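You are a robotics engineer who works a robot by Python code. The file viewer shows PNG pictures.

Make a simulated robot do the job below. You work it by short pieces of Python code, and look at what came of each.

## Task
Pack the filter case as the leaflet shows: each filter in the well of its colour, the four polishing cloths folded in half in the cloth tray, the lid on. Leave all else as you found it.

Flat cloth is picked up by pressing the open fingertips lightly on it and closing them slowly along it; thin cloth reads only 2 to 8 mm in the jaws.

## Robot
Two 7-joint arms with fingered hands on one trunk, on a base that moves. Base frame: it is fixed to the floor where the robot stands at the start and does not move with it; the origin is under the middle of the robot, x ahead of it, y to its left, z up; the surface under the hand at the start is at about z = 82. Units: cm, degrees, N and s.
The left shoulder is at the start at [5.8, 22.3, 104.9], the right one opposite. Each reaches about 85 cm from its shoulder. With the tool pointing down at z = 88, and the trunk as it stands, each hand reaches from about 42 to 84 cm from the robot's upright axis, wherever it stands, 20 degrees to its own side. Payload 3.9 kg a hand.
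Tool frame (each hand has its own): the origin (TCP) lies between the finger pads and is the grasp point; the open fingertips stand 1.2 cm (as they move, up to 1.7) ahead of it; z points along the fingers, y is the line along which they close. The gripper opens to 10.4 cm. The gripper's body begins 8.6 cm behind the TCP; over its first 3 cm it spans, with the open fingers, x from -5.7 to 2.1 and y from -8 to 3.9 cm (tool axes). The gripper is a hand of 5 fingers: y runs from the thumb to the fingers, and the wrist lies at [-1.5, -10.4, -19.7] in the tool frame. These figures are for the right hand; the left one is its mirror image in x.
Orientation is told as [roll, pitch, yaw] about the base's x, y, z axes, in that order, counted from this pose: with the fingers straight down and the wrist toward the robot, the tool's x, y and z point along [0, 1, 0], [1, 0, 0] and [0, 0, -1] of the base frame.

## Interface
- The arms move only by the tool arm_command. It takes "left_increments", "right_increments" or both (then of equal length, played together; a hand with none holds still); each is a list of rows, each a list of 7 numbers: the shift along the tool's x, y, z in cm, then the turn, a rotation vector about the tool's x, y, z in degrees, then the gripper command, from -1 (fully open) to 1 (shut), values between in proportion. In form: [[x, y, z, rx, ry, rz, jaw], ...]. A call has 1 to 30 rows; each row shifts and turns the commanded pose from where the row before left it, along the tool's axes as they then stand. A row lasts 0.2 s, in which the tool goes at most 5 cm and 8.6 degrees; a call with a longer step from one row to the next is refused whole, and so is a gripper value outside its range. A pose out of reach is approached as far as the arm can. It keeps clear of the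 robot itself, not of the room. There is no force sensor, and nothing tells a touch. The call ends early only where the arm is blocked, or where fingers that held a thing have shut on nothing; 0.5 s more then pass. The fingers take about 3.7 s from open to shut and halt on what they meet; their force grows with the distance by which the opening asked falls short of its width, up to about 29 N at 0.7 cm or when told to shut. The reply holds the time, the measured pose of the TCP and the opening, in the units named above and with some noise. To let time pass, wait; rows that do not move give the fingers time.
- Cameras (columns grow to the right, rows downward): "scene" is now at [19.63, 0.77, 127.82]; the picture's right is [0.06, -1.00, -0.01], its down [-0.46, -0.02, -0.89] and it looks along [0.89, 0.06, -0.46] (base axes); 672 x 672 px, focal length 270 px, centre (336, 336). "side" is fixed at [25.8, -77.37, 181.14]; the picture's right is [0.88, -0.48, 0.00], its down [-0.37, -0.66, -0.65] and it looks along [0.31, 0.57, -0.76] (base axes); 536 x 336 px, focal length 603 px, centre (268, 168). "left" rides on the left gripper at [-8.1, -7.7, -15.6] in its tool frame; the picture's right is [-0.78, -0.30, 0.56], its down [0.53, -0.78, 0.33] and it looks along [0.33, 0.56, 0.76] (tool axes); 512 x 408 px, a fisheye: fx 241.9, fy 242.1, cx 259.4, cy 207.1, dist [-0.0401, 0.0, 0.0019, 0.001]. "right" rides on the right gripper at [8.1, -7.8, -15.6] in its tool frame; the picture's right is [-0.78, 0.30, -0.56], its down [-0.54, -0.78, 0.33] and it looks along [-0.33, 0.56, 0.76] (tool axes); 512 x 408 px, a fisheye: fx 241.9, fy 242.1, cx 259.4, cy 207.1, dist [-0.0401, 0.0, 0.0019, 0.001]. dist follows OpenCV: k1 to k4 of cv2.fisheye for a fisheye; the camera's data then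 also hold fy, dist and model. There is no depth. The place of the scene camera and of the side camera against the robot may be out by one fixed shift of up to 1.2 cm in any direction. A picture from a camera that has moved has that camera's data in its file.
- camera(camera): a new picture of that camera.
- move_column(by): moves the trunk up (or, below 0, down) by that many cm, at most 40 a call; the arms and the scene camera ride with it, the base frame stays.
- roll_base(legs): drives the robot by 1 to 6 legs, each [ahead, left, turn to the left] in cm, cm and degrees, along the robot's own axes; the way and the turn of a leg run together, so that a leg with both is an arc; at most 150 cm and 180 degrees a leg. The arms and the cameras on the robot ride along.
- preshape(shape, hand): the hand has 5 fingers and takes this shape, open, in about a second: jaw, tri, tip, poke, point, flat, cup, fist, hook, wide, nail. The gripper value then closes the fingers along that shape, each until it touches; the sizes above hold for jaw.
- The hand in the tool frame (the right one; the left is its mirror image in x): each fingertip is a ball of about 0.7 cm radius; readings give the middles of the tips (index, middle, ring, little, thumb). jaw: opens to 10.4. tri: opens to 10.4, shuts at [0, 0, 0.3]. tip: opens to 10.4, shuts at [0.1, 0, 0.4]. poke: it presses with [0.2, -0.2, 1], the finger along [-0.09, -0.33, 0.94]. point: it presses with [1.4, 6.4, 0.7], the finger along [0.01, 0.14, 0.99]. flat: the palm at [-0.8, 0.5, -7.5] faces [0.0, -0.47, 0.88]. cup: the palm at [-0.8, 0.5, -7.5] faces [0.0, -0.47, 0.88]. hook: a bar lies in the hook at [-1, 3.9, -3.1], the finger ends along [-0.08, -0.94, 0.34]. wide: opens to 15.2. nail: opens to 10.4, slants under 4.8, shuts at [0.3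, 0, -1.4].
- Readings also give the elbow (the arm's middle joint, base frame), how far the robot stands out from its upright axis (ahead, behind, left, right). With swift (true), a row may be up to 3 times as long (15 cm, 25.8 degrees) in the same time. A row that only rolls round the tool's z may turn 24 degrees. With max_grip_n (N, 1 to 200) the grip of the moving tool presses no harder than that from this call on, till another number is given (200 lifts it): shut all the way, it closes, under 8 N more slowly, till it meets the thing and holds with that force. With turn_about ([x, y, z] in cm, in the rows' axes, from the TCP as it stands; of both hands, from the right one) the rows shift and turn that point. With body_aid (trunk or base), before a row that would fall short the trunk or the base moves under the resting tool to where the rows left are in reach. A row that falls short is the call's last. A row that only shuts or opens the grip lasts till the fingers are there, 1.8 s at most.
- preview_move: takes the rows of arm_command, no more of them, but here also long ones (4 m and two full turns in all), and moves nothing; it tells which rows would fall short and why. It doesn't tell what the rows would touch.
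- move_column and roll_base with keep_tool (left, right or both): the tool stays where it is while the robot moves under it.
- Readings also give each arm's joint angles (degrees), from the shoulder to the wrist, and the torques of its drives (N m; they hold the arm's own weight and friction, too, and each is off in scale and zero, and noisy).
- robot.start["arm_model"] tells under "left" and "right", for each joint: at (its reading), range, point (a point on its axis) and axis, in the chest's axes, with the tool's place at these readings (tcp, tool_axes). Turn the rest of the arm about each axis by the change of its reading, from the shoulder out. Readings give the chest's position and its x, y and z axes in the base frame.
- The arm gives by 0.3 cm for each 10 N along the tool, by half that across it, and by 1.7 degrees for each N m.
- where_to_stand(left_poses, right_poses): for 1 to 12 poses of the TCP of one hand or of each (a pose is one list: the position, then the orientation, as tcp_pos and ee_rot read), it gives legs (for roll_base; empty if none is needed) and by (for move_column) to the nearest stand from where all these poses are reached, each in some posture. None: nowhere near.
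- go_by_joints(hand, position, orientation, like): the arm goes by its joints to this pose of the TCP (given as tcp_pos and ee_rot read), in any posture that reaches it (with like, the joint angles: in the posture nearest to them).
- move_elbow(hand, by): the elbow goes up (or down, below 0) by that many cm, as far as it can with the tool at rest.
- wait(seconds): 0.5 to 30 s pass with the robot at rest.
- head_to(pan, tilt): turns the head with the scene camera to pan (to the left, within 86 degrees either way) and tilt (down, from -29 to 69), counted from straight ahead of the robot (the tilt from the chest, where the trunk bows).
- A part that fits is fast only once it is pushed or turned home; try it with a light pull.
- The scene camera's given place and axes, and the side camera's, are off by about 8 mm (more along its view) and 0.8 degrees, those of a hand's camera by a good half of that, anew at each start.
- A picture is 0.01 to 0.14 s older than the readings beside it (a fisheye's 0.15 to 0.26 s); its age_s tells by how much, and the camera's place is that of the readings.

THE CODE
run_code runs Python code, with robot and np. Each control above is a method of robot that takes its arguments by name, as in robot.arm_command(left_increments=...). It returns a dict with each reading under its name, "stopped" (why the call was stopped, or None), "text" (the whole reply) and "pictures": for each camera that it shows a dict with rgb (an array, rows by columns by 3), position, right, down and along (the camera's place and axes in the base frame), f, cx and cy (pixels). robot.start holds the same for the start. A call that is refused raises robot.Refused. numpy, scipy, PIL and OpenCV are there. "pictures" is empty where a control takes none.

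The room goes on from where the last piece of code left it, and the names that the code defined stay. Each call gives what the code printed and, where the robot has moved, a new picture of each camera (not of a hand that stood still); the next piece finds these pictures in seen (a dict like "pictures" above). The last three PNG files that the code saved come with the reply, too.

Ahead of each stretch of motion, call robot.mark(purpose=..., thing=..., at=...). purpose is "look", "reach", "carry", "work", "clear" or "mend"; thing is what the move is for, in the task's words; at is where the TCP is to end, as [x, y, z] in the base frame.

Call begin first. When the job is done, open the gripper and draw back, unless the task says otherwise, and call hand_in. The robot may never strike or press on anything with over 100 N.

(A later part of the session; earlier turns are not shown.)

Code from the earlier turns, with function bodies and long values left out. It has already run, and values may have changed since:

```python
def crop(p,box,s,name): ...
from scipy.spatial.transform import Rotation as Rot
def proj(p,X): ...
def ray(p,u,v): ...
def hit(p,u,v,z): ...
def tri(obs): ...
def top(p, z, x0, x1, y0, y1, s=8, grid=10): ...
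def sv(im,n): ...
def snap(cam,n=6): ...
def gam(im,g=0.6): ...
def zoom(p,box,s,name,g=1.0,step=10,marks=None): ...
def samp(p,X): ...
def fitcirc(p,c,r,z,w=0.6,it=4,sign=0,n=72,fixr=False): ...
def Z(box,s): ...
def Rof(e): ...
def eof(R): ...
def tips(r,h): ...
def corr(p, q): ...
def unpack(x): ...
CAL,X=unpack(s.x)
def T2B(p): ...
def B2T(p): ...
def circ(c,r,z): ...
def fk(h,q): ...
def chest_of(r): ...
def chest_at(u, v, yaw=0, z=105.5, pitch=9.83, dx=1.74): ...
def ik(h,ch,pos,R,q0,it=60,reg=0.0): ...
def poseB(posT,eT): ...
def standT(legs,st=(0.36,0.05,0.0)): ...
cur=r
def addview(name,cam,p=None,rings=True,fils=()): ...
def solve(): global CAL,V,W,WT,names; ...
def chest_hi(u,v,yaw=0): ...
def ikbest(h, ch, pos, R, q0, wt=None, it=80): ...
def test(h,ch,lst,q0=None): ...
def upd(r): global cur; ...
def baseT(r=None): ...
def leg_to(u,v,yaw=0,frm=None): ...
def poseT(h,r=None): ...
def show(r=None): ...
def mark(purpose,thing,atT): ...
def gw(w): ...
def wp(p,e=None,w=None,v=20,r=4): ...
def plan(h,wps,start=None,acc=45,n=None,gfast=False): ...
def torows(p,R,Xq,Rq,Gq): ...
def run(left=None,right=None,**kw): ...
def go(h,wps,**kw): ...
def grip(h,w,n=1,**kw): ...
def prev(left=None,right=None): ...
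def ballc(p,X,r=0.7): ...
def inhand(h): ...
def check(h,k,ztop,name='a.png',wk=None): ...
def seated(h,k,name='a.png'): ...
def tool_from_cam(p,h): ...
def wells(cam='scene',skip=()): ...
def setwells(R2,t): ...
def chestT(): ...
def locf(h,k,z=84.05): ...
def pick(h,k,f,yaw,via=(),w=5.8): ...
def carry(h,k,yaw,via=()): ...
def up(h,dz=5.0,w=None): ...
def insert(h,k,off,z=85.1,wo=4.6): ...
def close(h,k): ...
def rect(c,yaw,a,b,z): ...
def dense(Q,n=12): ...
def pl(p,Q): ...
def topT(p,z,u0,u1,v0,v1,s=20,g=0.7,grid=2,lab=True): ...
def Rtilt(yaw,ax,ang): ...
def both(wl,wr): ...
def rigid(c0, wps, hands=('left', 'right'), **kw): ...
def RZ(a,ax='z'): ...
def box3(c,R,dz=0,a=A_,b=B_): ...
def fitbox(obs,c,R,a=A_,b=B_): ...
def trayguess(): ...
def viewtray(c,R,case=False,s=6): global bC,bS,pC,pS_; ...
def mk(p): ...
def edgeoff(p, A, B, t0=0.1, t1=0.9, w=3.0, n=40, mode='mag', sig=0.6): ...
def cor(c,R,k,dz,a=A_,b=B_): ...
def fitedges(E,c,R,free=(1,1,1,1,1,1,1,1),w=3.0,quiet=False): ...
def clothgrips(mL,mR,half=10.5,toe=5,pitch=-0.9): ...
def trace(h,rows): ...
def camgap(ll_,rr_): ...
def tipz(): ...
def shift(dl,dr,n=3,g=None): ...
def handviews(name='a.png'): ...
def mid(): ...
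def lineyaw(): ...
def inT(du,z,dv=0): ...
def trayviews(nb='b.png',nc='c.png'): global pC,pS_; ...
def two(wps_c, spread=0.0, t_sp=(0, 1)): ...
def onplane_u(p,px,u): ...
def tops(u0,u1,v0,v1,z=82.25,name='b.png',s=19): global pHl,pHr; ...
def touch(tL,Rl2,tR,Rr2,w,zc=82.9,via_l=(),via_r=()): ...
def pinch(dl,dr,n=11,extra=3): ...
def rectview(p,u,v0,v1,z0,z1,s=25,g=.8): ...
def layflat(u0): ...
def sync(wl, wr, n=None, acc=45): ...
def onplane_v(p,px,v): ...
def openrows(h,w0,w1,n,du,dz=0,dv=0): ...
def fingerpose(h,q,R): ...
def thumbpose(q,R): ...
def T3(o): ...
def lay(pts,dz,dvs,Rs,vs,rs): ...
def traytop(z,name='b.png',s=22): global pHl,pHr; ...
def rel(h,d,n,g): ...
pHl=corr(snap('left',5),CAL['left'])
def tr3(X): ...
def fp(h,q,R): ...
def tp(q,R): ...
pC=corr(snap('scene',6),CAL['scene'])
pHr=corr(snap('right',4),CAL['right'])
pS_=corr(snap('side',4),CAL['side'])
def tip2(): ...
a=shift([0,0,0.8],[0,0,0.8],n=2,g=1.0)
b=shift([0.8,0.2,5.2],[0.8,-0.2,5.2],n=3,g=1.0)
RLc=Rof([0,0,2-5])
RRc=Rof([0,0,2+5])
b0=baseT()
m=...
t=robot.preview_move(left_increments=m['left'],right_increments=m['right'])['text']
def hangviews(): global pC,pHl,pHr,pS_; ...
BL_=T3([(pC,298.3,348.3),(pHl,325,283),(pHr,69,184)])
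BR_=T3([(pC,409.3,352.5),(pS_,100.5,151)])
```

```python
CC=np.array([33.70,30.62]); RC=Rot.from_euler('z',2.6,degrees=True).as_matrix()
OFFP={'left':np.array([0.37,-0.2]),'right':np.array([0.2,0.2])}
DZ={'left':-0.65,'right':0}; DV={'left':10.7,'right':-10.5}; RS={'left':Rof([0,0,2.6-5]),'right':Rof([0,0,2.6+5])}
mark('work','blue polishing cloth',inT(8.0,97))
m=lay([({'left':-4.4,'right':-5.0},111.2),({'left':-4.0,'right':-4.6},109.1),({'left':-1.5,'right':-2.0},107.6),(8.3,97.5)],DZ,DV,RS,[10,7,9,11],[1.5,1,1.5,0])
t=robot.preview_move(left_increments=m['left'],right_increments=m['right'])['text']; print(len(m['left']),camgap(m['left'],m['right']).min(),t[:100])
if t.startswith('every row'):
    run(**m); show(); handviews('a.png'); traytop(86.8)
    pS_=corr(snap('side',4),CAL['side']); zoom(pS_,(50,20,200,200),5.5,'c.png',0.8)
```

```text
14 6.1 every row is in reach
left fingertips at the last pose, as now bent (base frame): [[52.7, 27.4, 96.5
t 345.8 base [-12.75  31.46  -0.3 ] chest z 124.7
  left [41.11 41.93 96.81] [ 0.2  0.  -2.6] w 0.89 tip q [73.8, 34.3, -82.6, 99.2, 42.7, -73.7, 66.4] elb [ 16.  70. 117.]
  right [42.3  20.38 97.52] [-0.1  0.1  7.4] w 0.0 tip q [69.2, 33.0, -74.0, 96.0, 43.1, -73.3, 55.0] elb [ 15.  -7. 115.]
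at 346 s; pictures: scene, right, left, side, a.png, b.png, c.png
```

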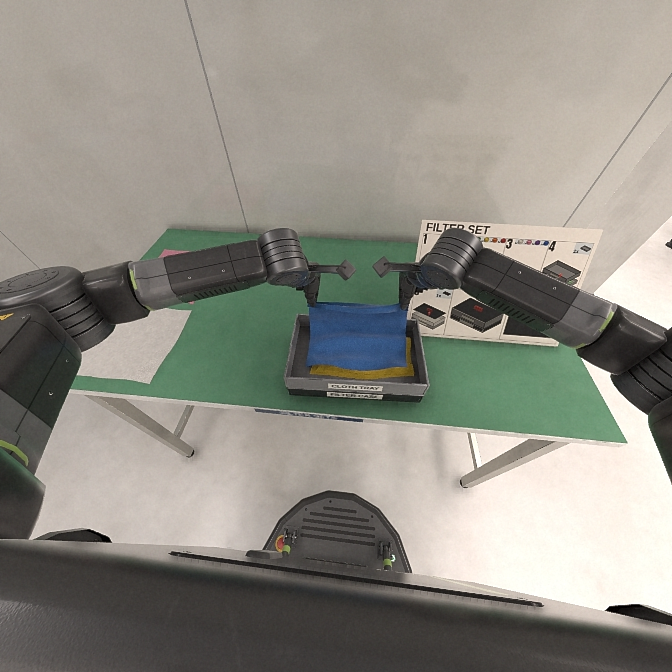

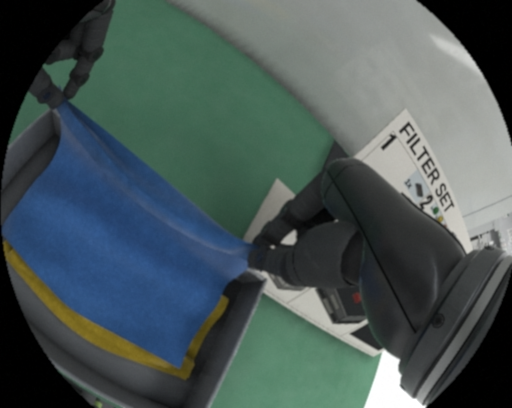

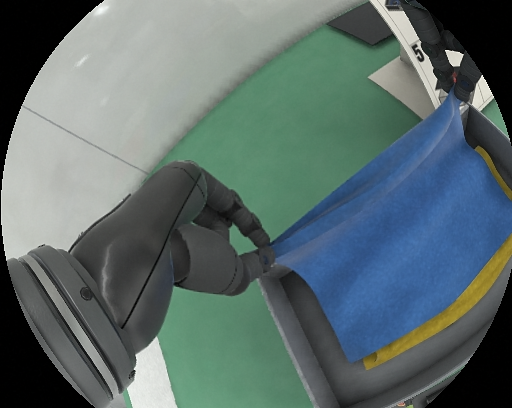

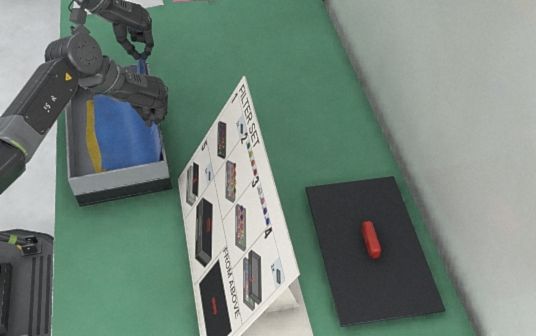

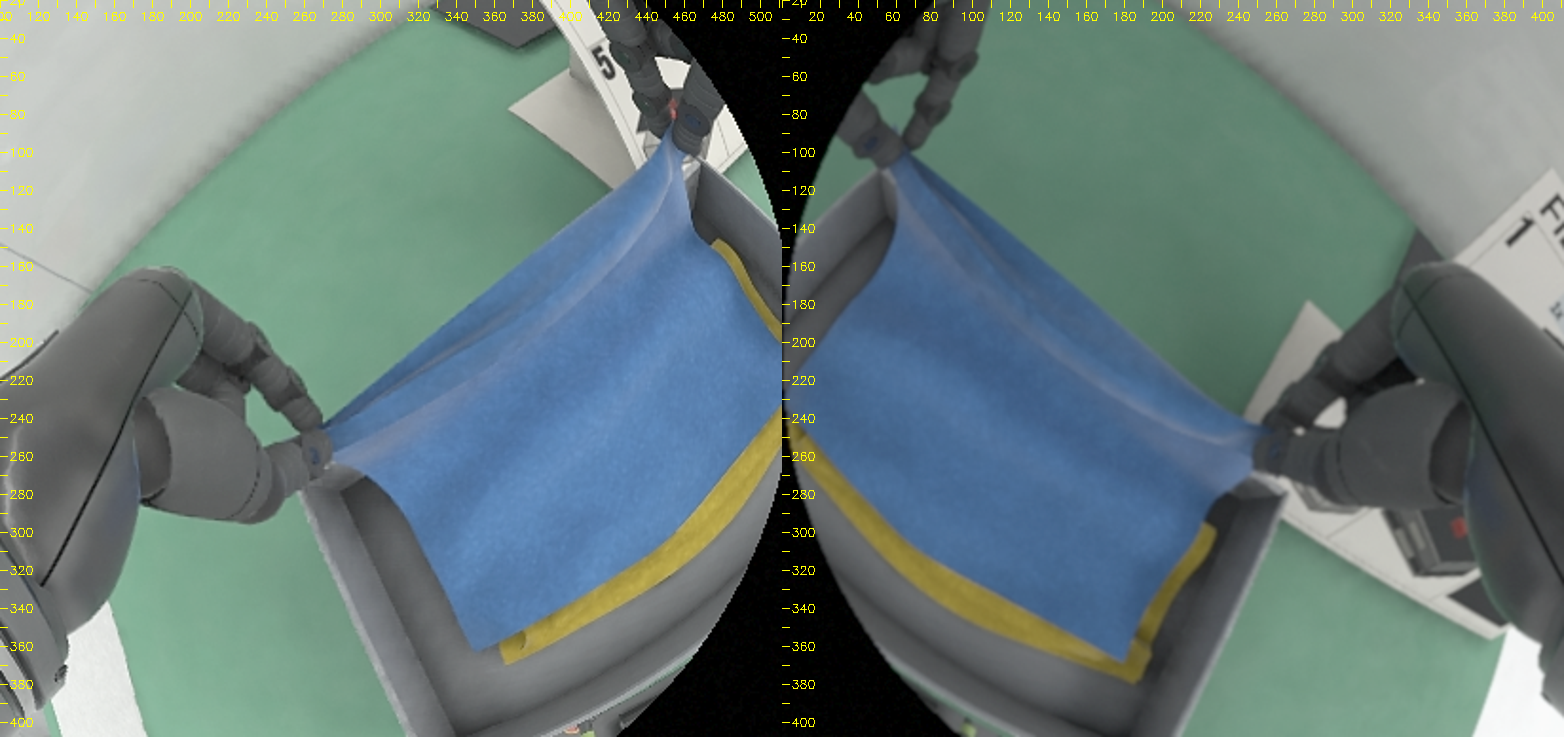

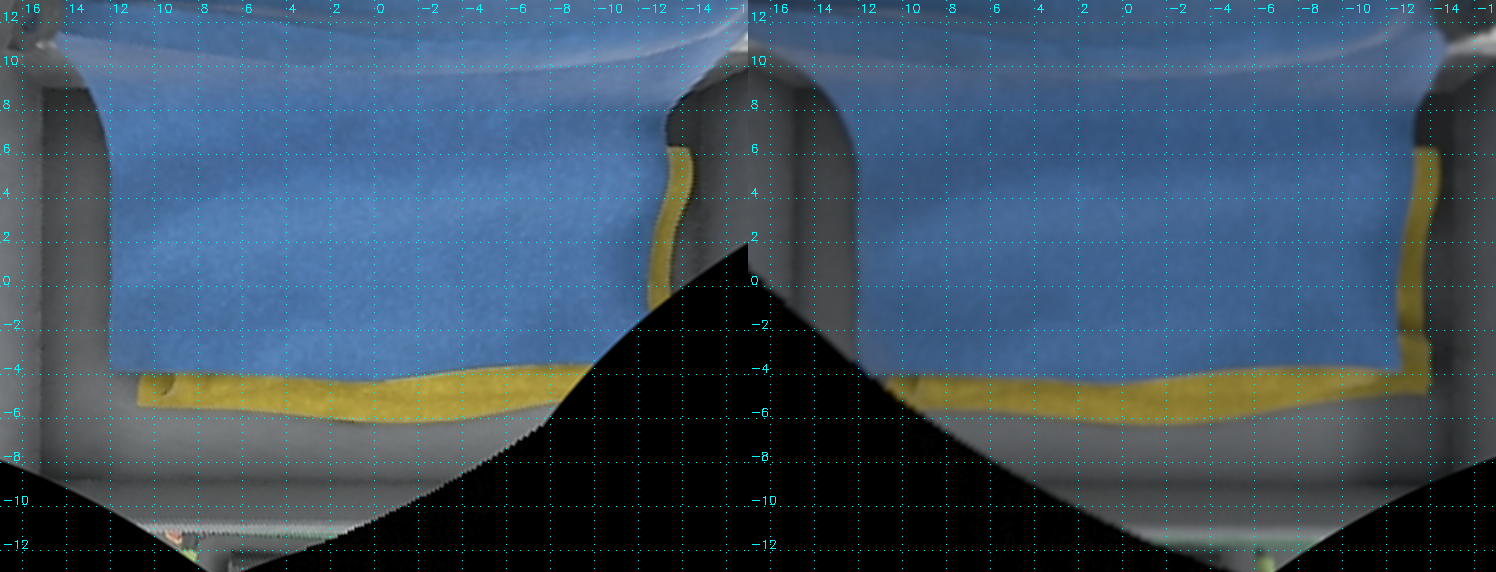

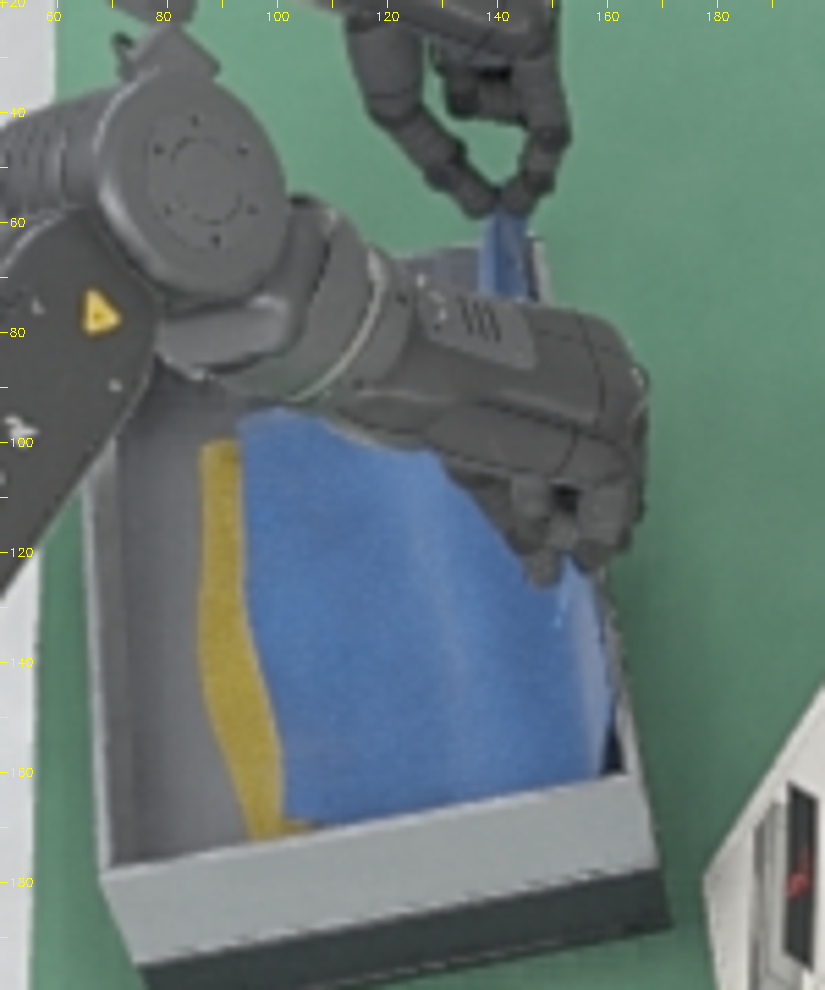

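```python
mark('work','blue polishing cloth',inT(-2.1,89.2))
DV={'left':10.5,'right':-10.8}
m=lay([(3.2,{'left':93.4,'right':93.8}),({'left':-2.3,'right':-2.6},{'left':91.0,'right':91.2}),({'left':-1.6,'right':-1.9},{'left':89.2,'right':89.4})],DZ,DV,RS,[10,10,5],[3,0.8,0])
run(**m); show(); handviews('a.png'); traytop(87.2)
pS_=corr(snap('side',4),CAL['side']); zoom(pS_,(50,20,200,200),5.5,'c.png',0.8)
```

```text
t 348.7 base [-12.75  31.46  -0.3 ] chest z 124.65
  left [31.38 41.19 89.18] [-0.3  0.  -2.2] w 0.89 tip q [62.9, 38.3, -88.1, 114.6, 27.5, -77.0, 81.1] elb [ 13.  72. 112.]
  right [32.08 19.52 89.34] [0.  0.  7.9] w 0.0 tip q [56.5, 41.1, -79.1, 113.9, 28.4, -73.0, 67.8] elb [ 10. -11. 111.]
at 349 s; pictures: scene, right, left, side, a.png, b.png, c.png
```

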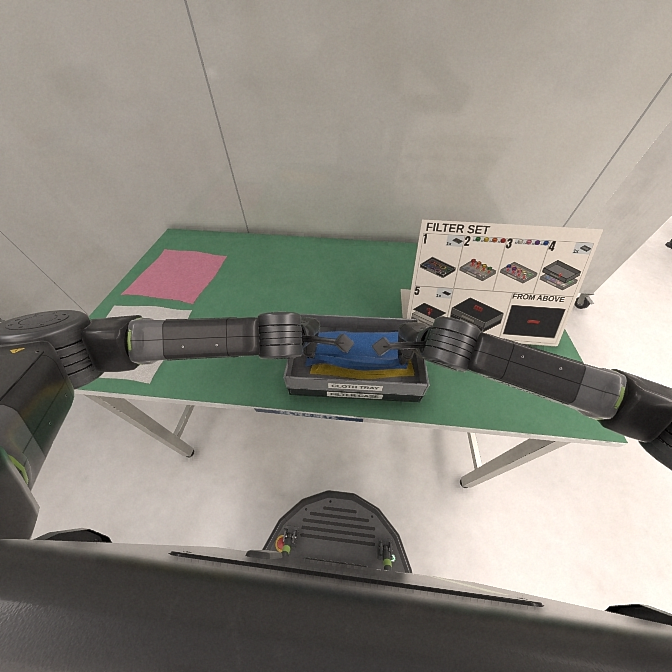

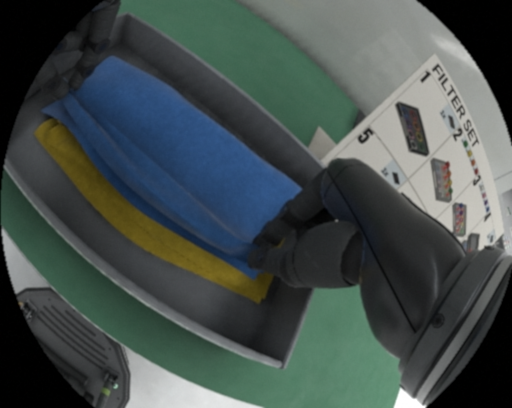

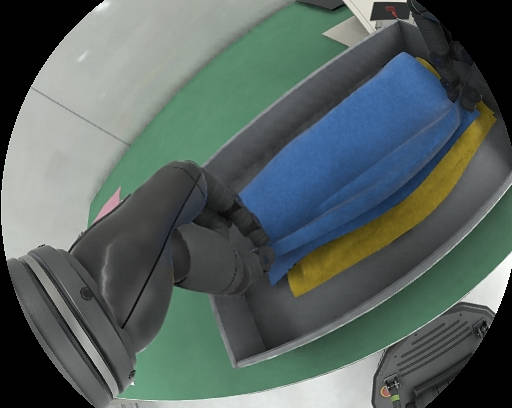

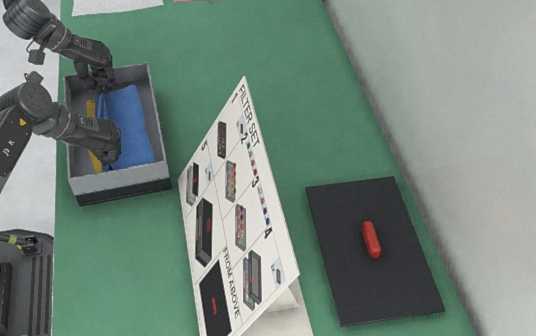

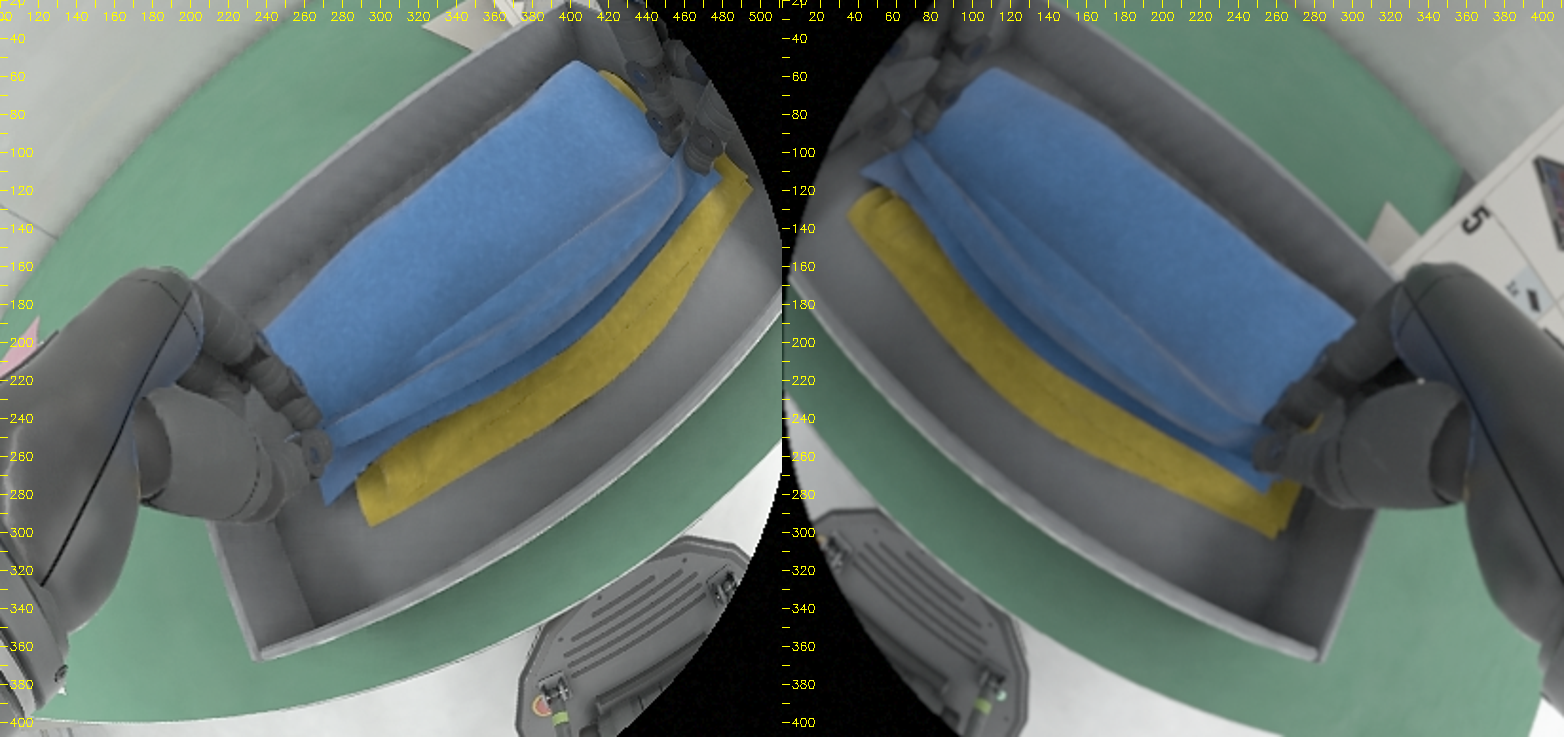

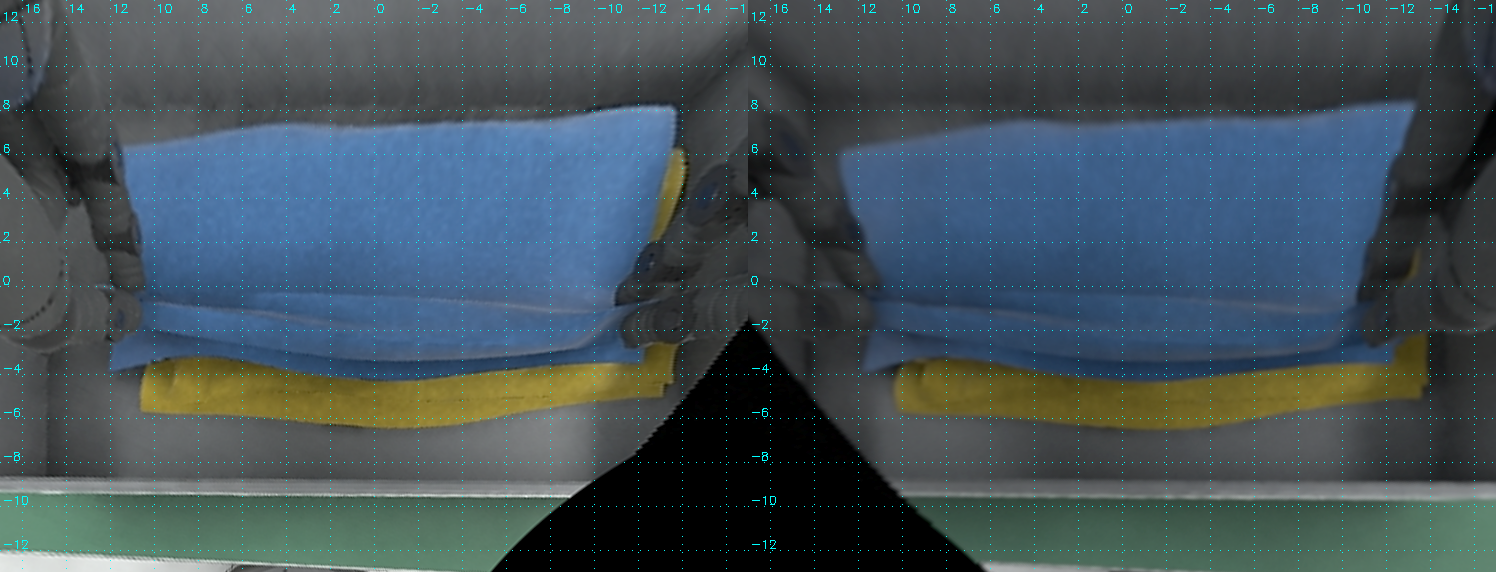

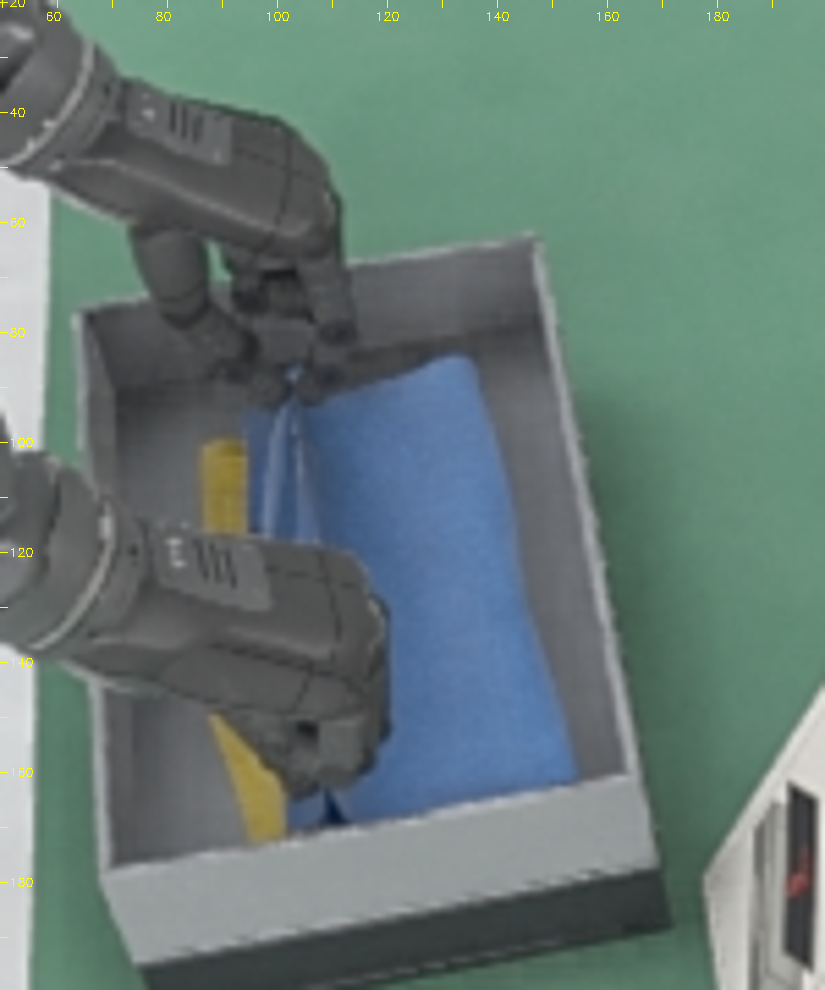

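```python
mark('clear','blue polishing cloth',inT(-2.5,96))
g=gw(3.8)
def release(g=g,du=-1.2,dz=-0.3):
    m={h:rel(h,[du,0,dz],7,g)+rel(h,[0,0,0.6],1,g)+rel(h,[0.1,0,1.4],1,g)+rel(h,[0.5,0,4.0],2,g)+rel(h,[0.1,0,1.0],1,g) for h in ('left','right')}
    run(**m); show()
release(); handviews('a.png'); traytop(87.3)
pS_=corr(snap('side',4),CAL['side']); zoom(pS_,(50,20,200,200),5.5,'c.png',0.8)
```

```text
t 351.8 base [-12.75  31.46  -0.3 ] chest z 124.55
  left [30.86 41.26 95.95] [-0.3 -0.1 -2.1] w 3.61 tip q [70.3, 39.7, -84.9, 120.9, 36.5, -83.8, 80.2] elb [ 13.  73. 116.]
  right [31.58 19.53 96.08] [0.  0.  7.9] w 3.9 tip q [63.2, 42.3, -75.4, 120.0, 36.8, -80.8, 66.9] elb [ 11. -12. 113.]
at 352 s; pictures: scene, right, left, side, a.png, b.png, c.png
```

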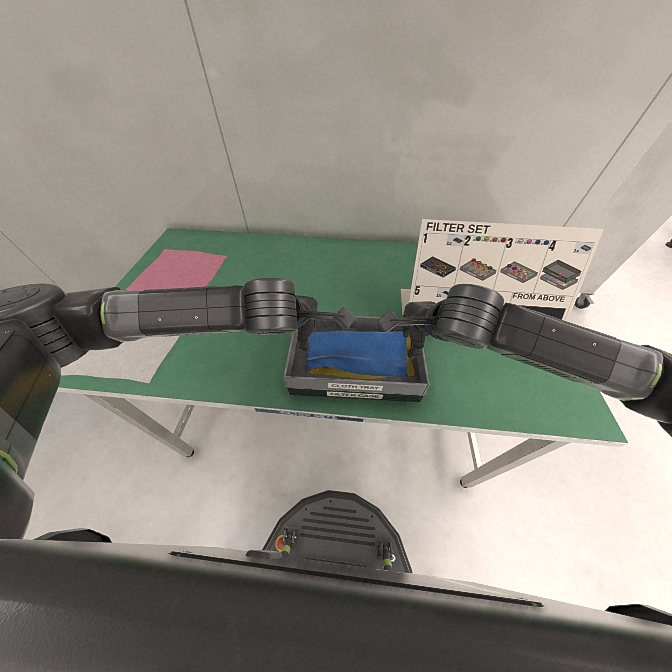

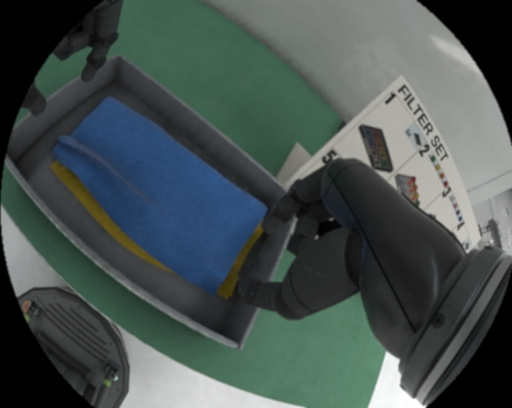

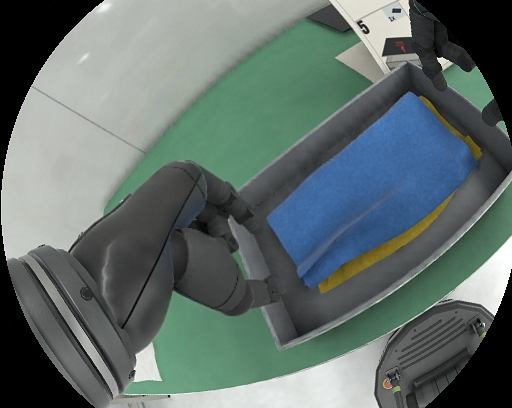

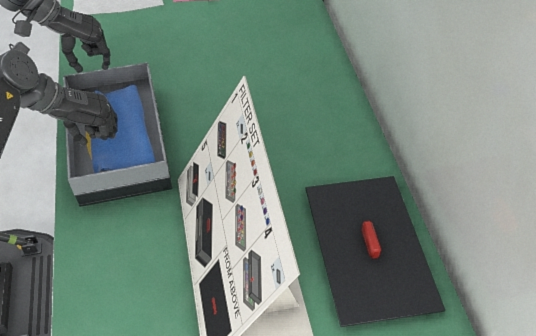

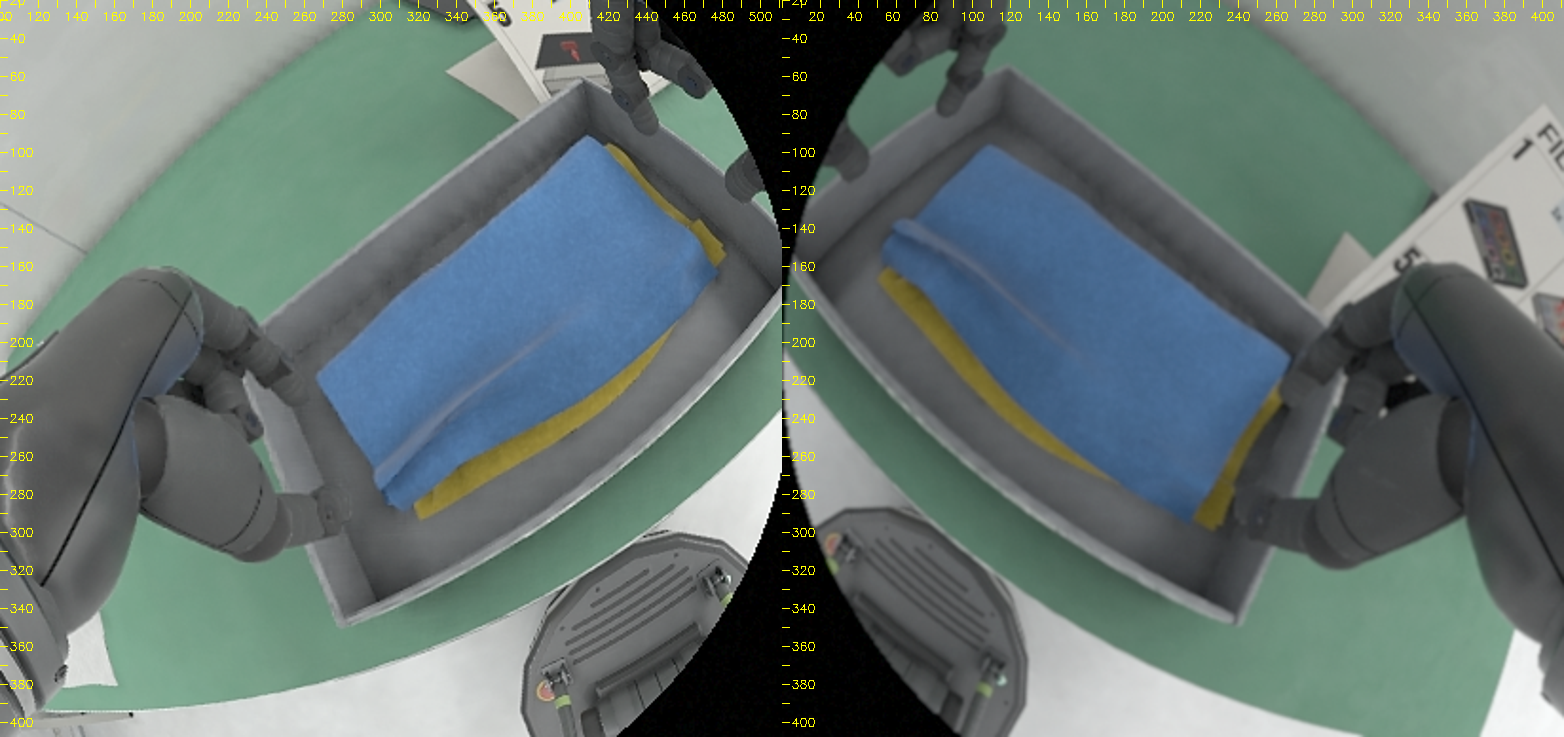

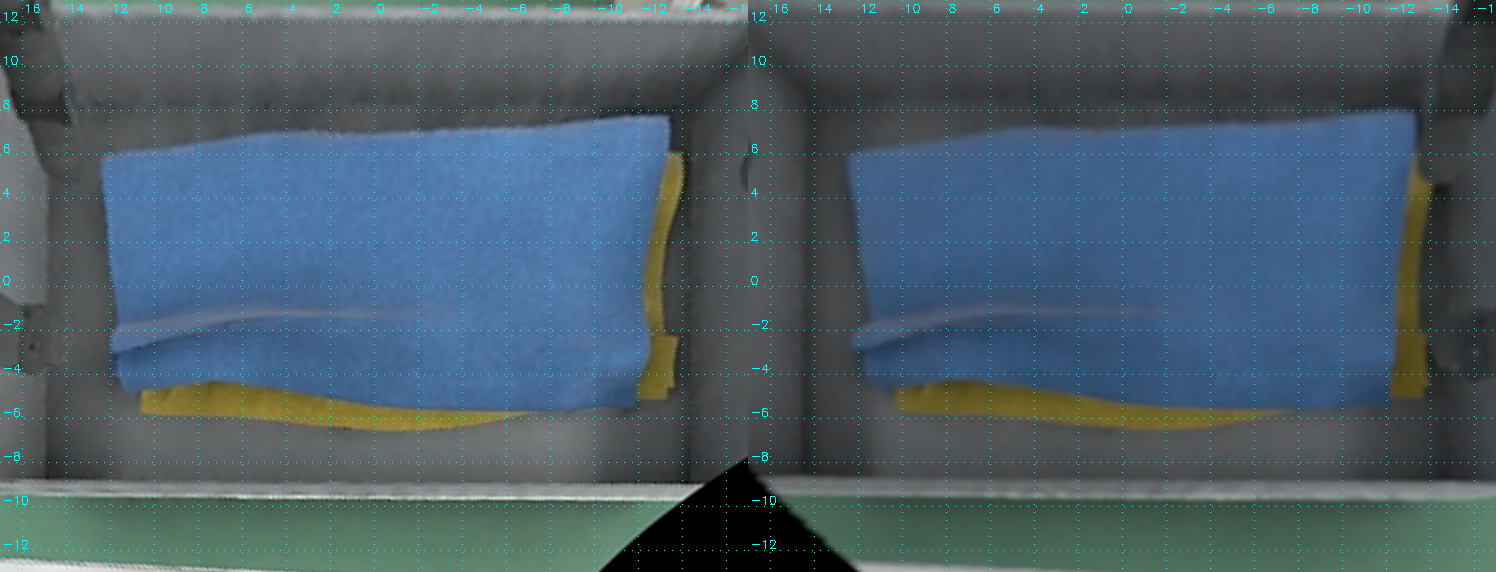

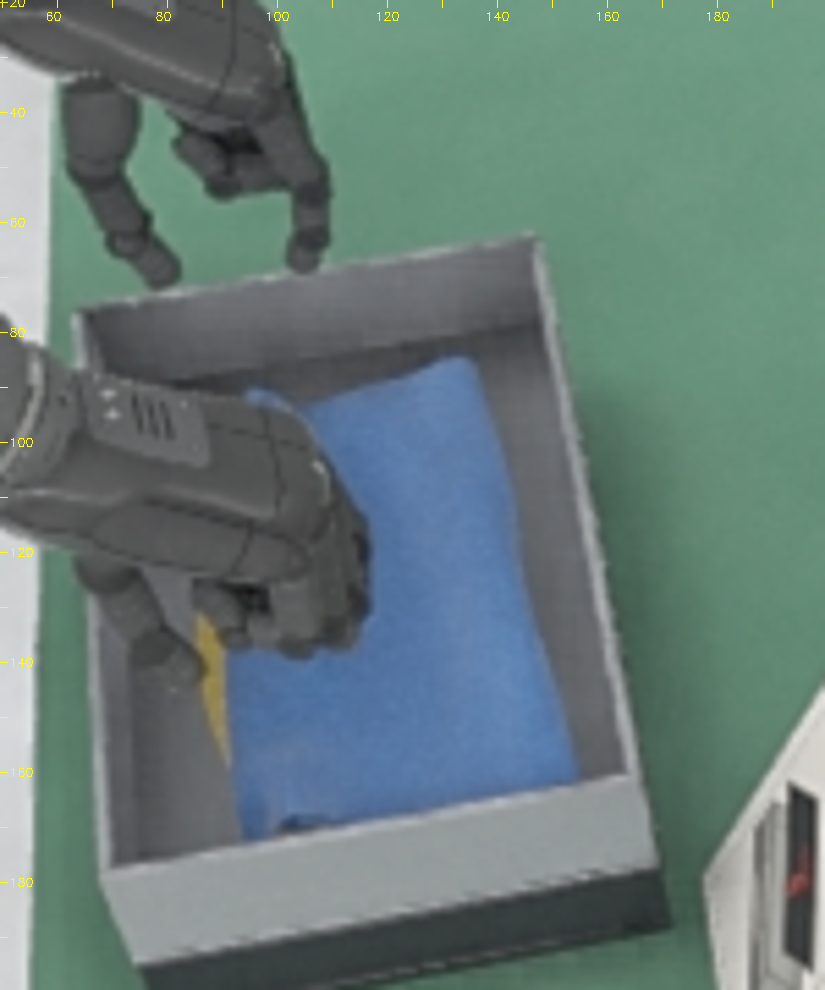

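```python
T3([(pHl,267,217),(pHr,108,96),(pS_,133.5,84.5)]); T3([(pHl,297,270),(pHr,60,137),(pS_,95.5,90.5)]); T3([(pHl,409,91),(pHr,267,208)])
mark('reach','white polishing cloth',[45.3,94,88])
upd(robot.roll_base(legs=[leg_to(-12.75,92,0)])); show()
tops(19,55,76,112,s=19)
pC=corr(snap('scene',4),CAL['scene']); sv(topT(pC,82.25,18,82,74,114,s=14,g=.9,grid=2),'c.png')
```

```text
[38.62 42.88 87.85] tray [ 5.47 12.03 87.85] [[-0.4, 0.1], [0.3, -0.1], [-0.1, 0.2]]
[30.32 41.66 88.81] tray [-2.88 11.18 88.81] [[1.8, 1.6], [0.7, -1.1], [0.4, -0.4]]
[41.7  17.9  87.69] tray [  7.42 -13.07  87.69] [[-0.2, -0.3], [-0.3, 0.3]]
t 355.5 base [-13.13  91.77   0.4 ] chest z 124.55
  left [ 30.59 102.28  95.95] [-0.2 -0.1 -1.6] w 3.61 tip q [70.3, 39.6, -84.9, 120.8, 36.4, -83.8, 80.2] elb [ 13. 134. 116.]
  right [31.52 80.54 96.05] [0.1 0.  8.4] w 3.9 tip q [63.1, 42.3, -75.4, 119.9, 36.9, -80.8, 66.9] elb [ 11.  49. 113.]
at 356 s; pictures: scene, right, left, side, b.png, c.png
```

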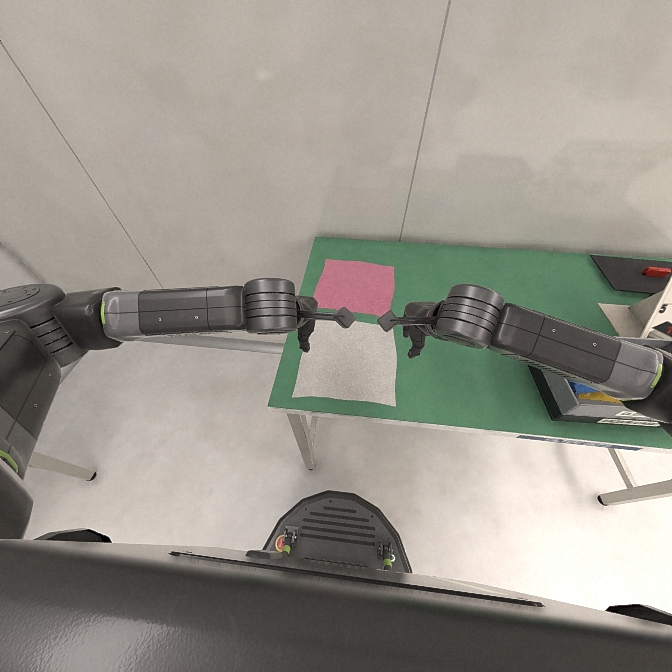

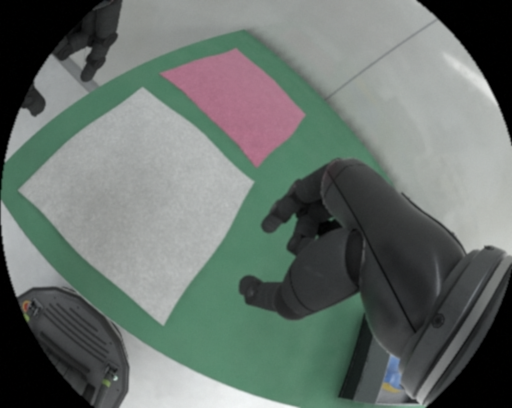

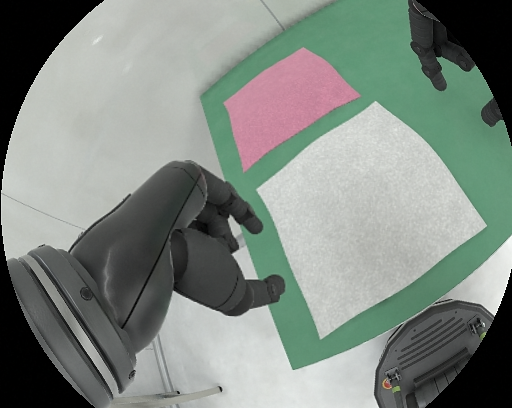

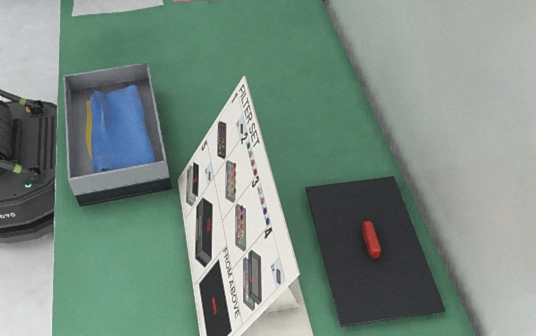

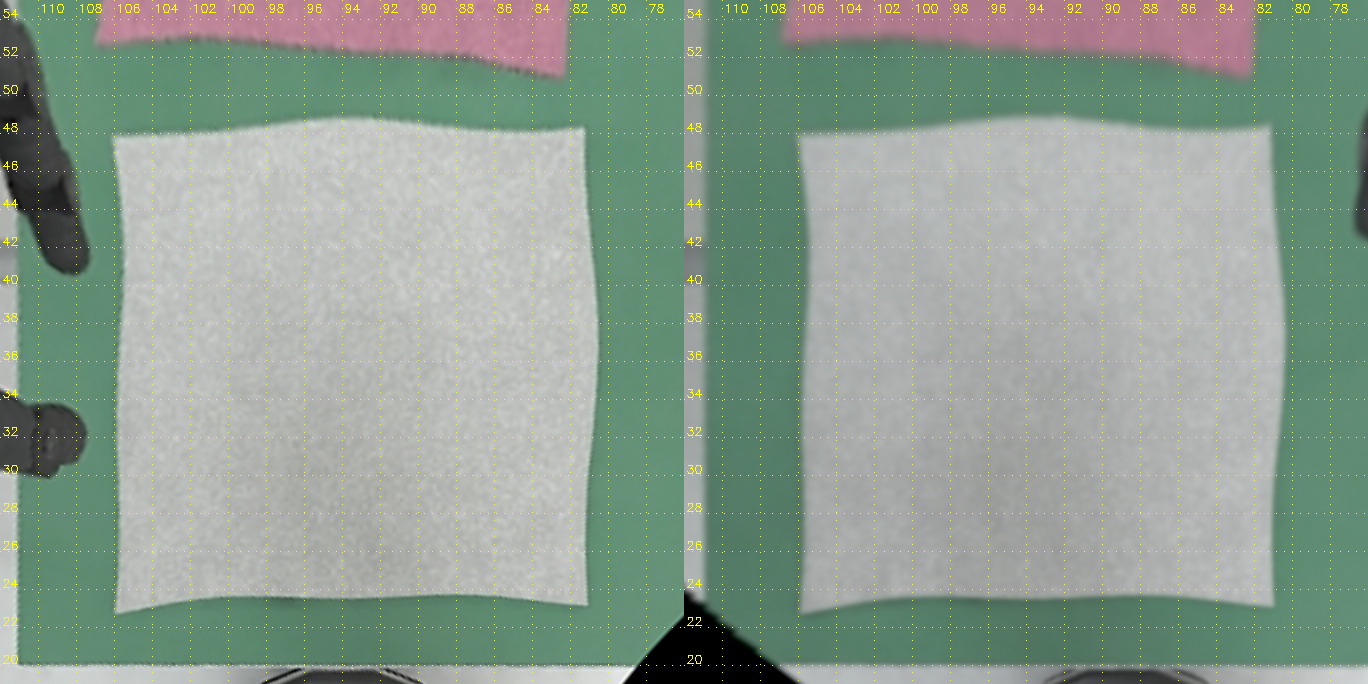

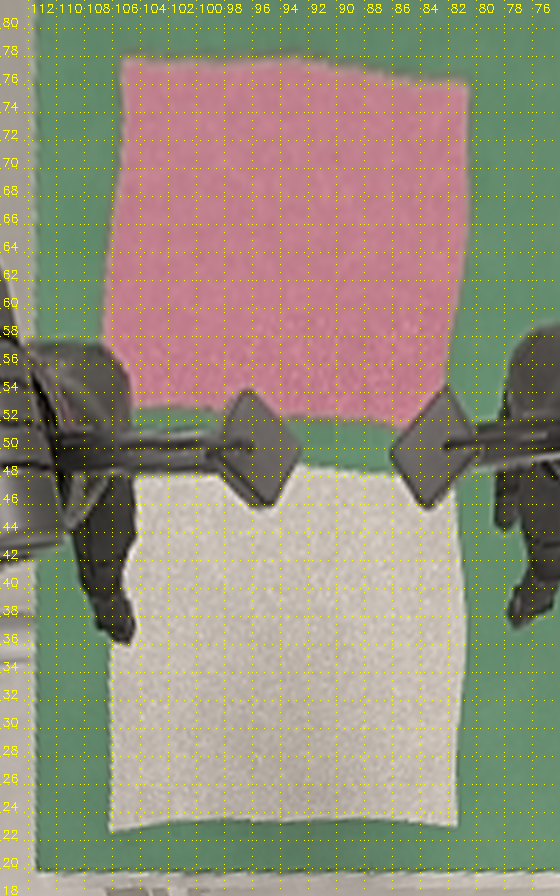

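```python
mark('reach','white polishing cloth',[45.2,93.6,83.3])
Rl5=Rof([0,0.2,1-5]); Rr5=Rof([0,0.2,1+5])
m=sync([wp([44.2,104.3,90],Rl5,v=16,r=5),wp([45.1,104.4,85],v=12,r=1),wp([45.1,104.4,83.02],v=4)],[wp([44.5,82.6,90],Rr5,v=16,r=5),wp([45.3,82.75,85],v=12,r=1),wp([45.3,82.75,83.02],v=4)])
t=robot.preview_move(left_increments=m['left'],right_increments=m['right'])['text']; print(len(m['left']),camgap(m['left'],m['right']).min(),t[:100])
if t.startswith('every row'):
    run(**m); show(); tip2()
    run(**shift([0,0,0],[0,0,0],n=2,g=1.0),max_grip_n=15); show(); tip2()
    handviews('a.png'); tops(19,55,76,112,s=19)
```

```text
11 6.3 every row is in reach
left fingertips at the last pose, as now bent (base frame): [[76.4, 85.6, 82.6
t 358.2 base [-13.13  91.8    0.4 ] chest z 124.51
  left [ 45.13 104.52  83.28] [-0.2  0.1 -4.2] w 3.63 tip q [64.1, 28.0, -87.6, 76.6, 36.4, -52.7, 61.5] elb [ 15. 128. 112.]
  right [45.28 82.96 83.29] [0.  0.  6.1] w 3.9 tip q [58.7, 23.8, -78.3, 75.0, 32.1, -56.7, 56.2] elb [ 15.  58. 109.]
   left tips [[47.71, 104.37, 82.82], [42.44, 104.67, 82.99]] tool [[0.04, 2.58, 0.46], [-0.05, -2.69, 0.29]] w 3.63 tq [14.67, 0.99, 4.39, -0.58, -0.1, 0.27, 0.04]
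   right tips [[47.96, 83.2, 82.89], [42.56, 82.73, 82.96]] tool [[-0.05, 2.69, 0.4], [0.06, -2.73, 0.33]] w 3.9 tq [14.08, -0.71, 4.4, 1.71, -0.05, 0.17, -0.15]
t 361.0 base [-13.13  91.8    0.4 ] chest z 124.5
  left [ 45.05 104.59  83.07] [-0.1  0.4 -4.2] w 0.97 tip q [64.0, 27.9, -87.6, 76.3, 36.7, -52.7, 61.2] elb [ 15. 128. 111.]
  right [45.17 83.   83.27] [0.  0.4 6.1] w 0.0 tip q [58.8, 23.7, -78.3, 74.8, 32.7, -56.9, 55.8] elb [ 15.  58. 109.]
   left tips [[45.92, 104.44, 82.82], [44.81, 104.46, 83.04]] tool [[-0.08, 0.88, 0.24], [-0.14, -0.23, 0.03]] w 0.97 tq [16.44, 1.13, 4.77, 0.42, -0.28, 0.35, 0.04]
   right tips [[44.99, 83.23, 83.03], [43.65, 82.81, 82.99]] tool [[0.25, -0.15, 0.24], [-0.02, -1.53, 0.29]] w 0.0 tq [14.46, 0.45, 4.5, 0.71, -0.78, 0.49, -0.12]
at 361 s; pictures: scene, right, left, side, a.png, b.png
```

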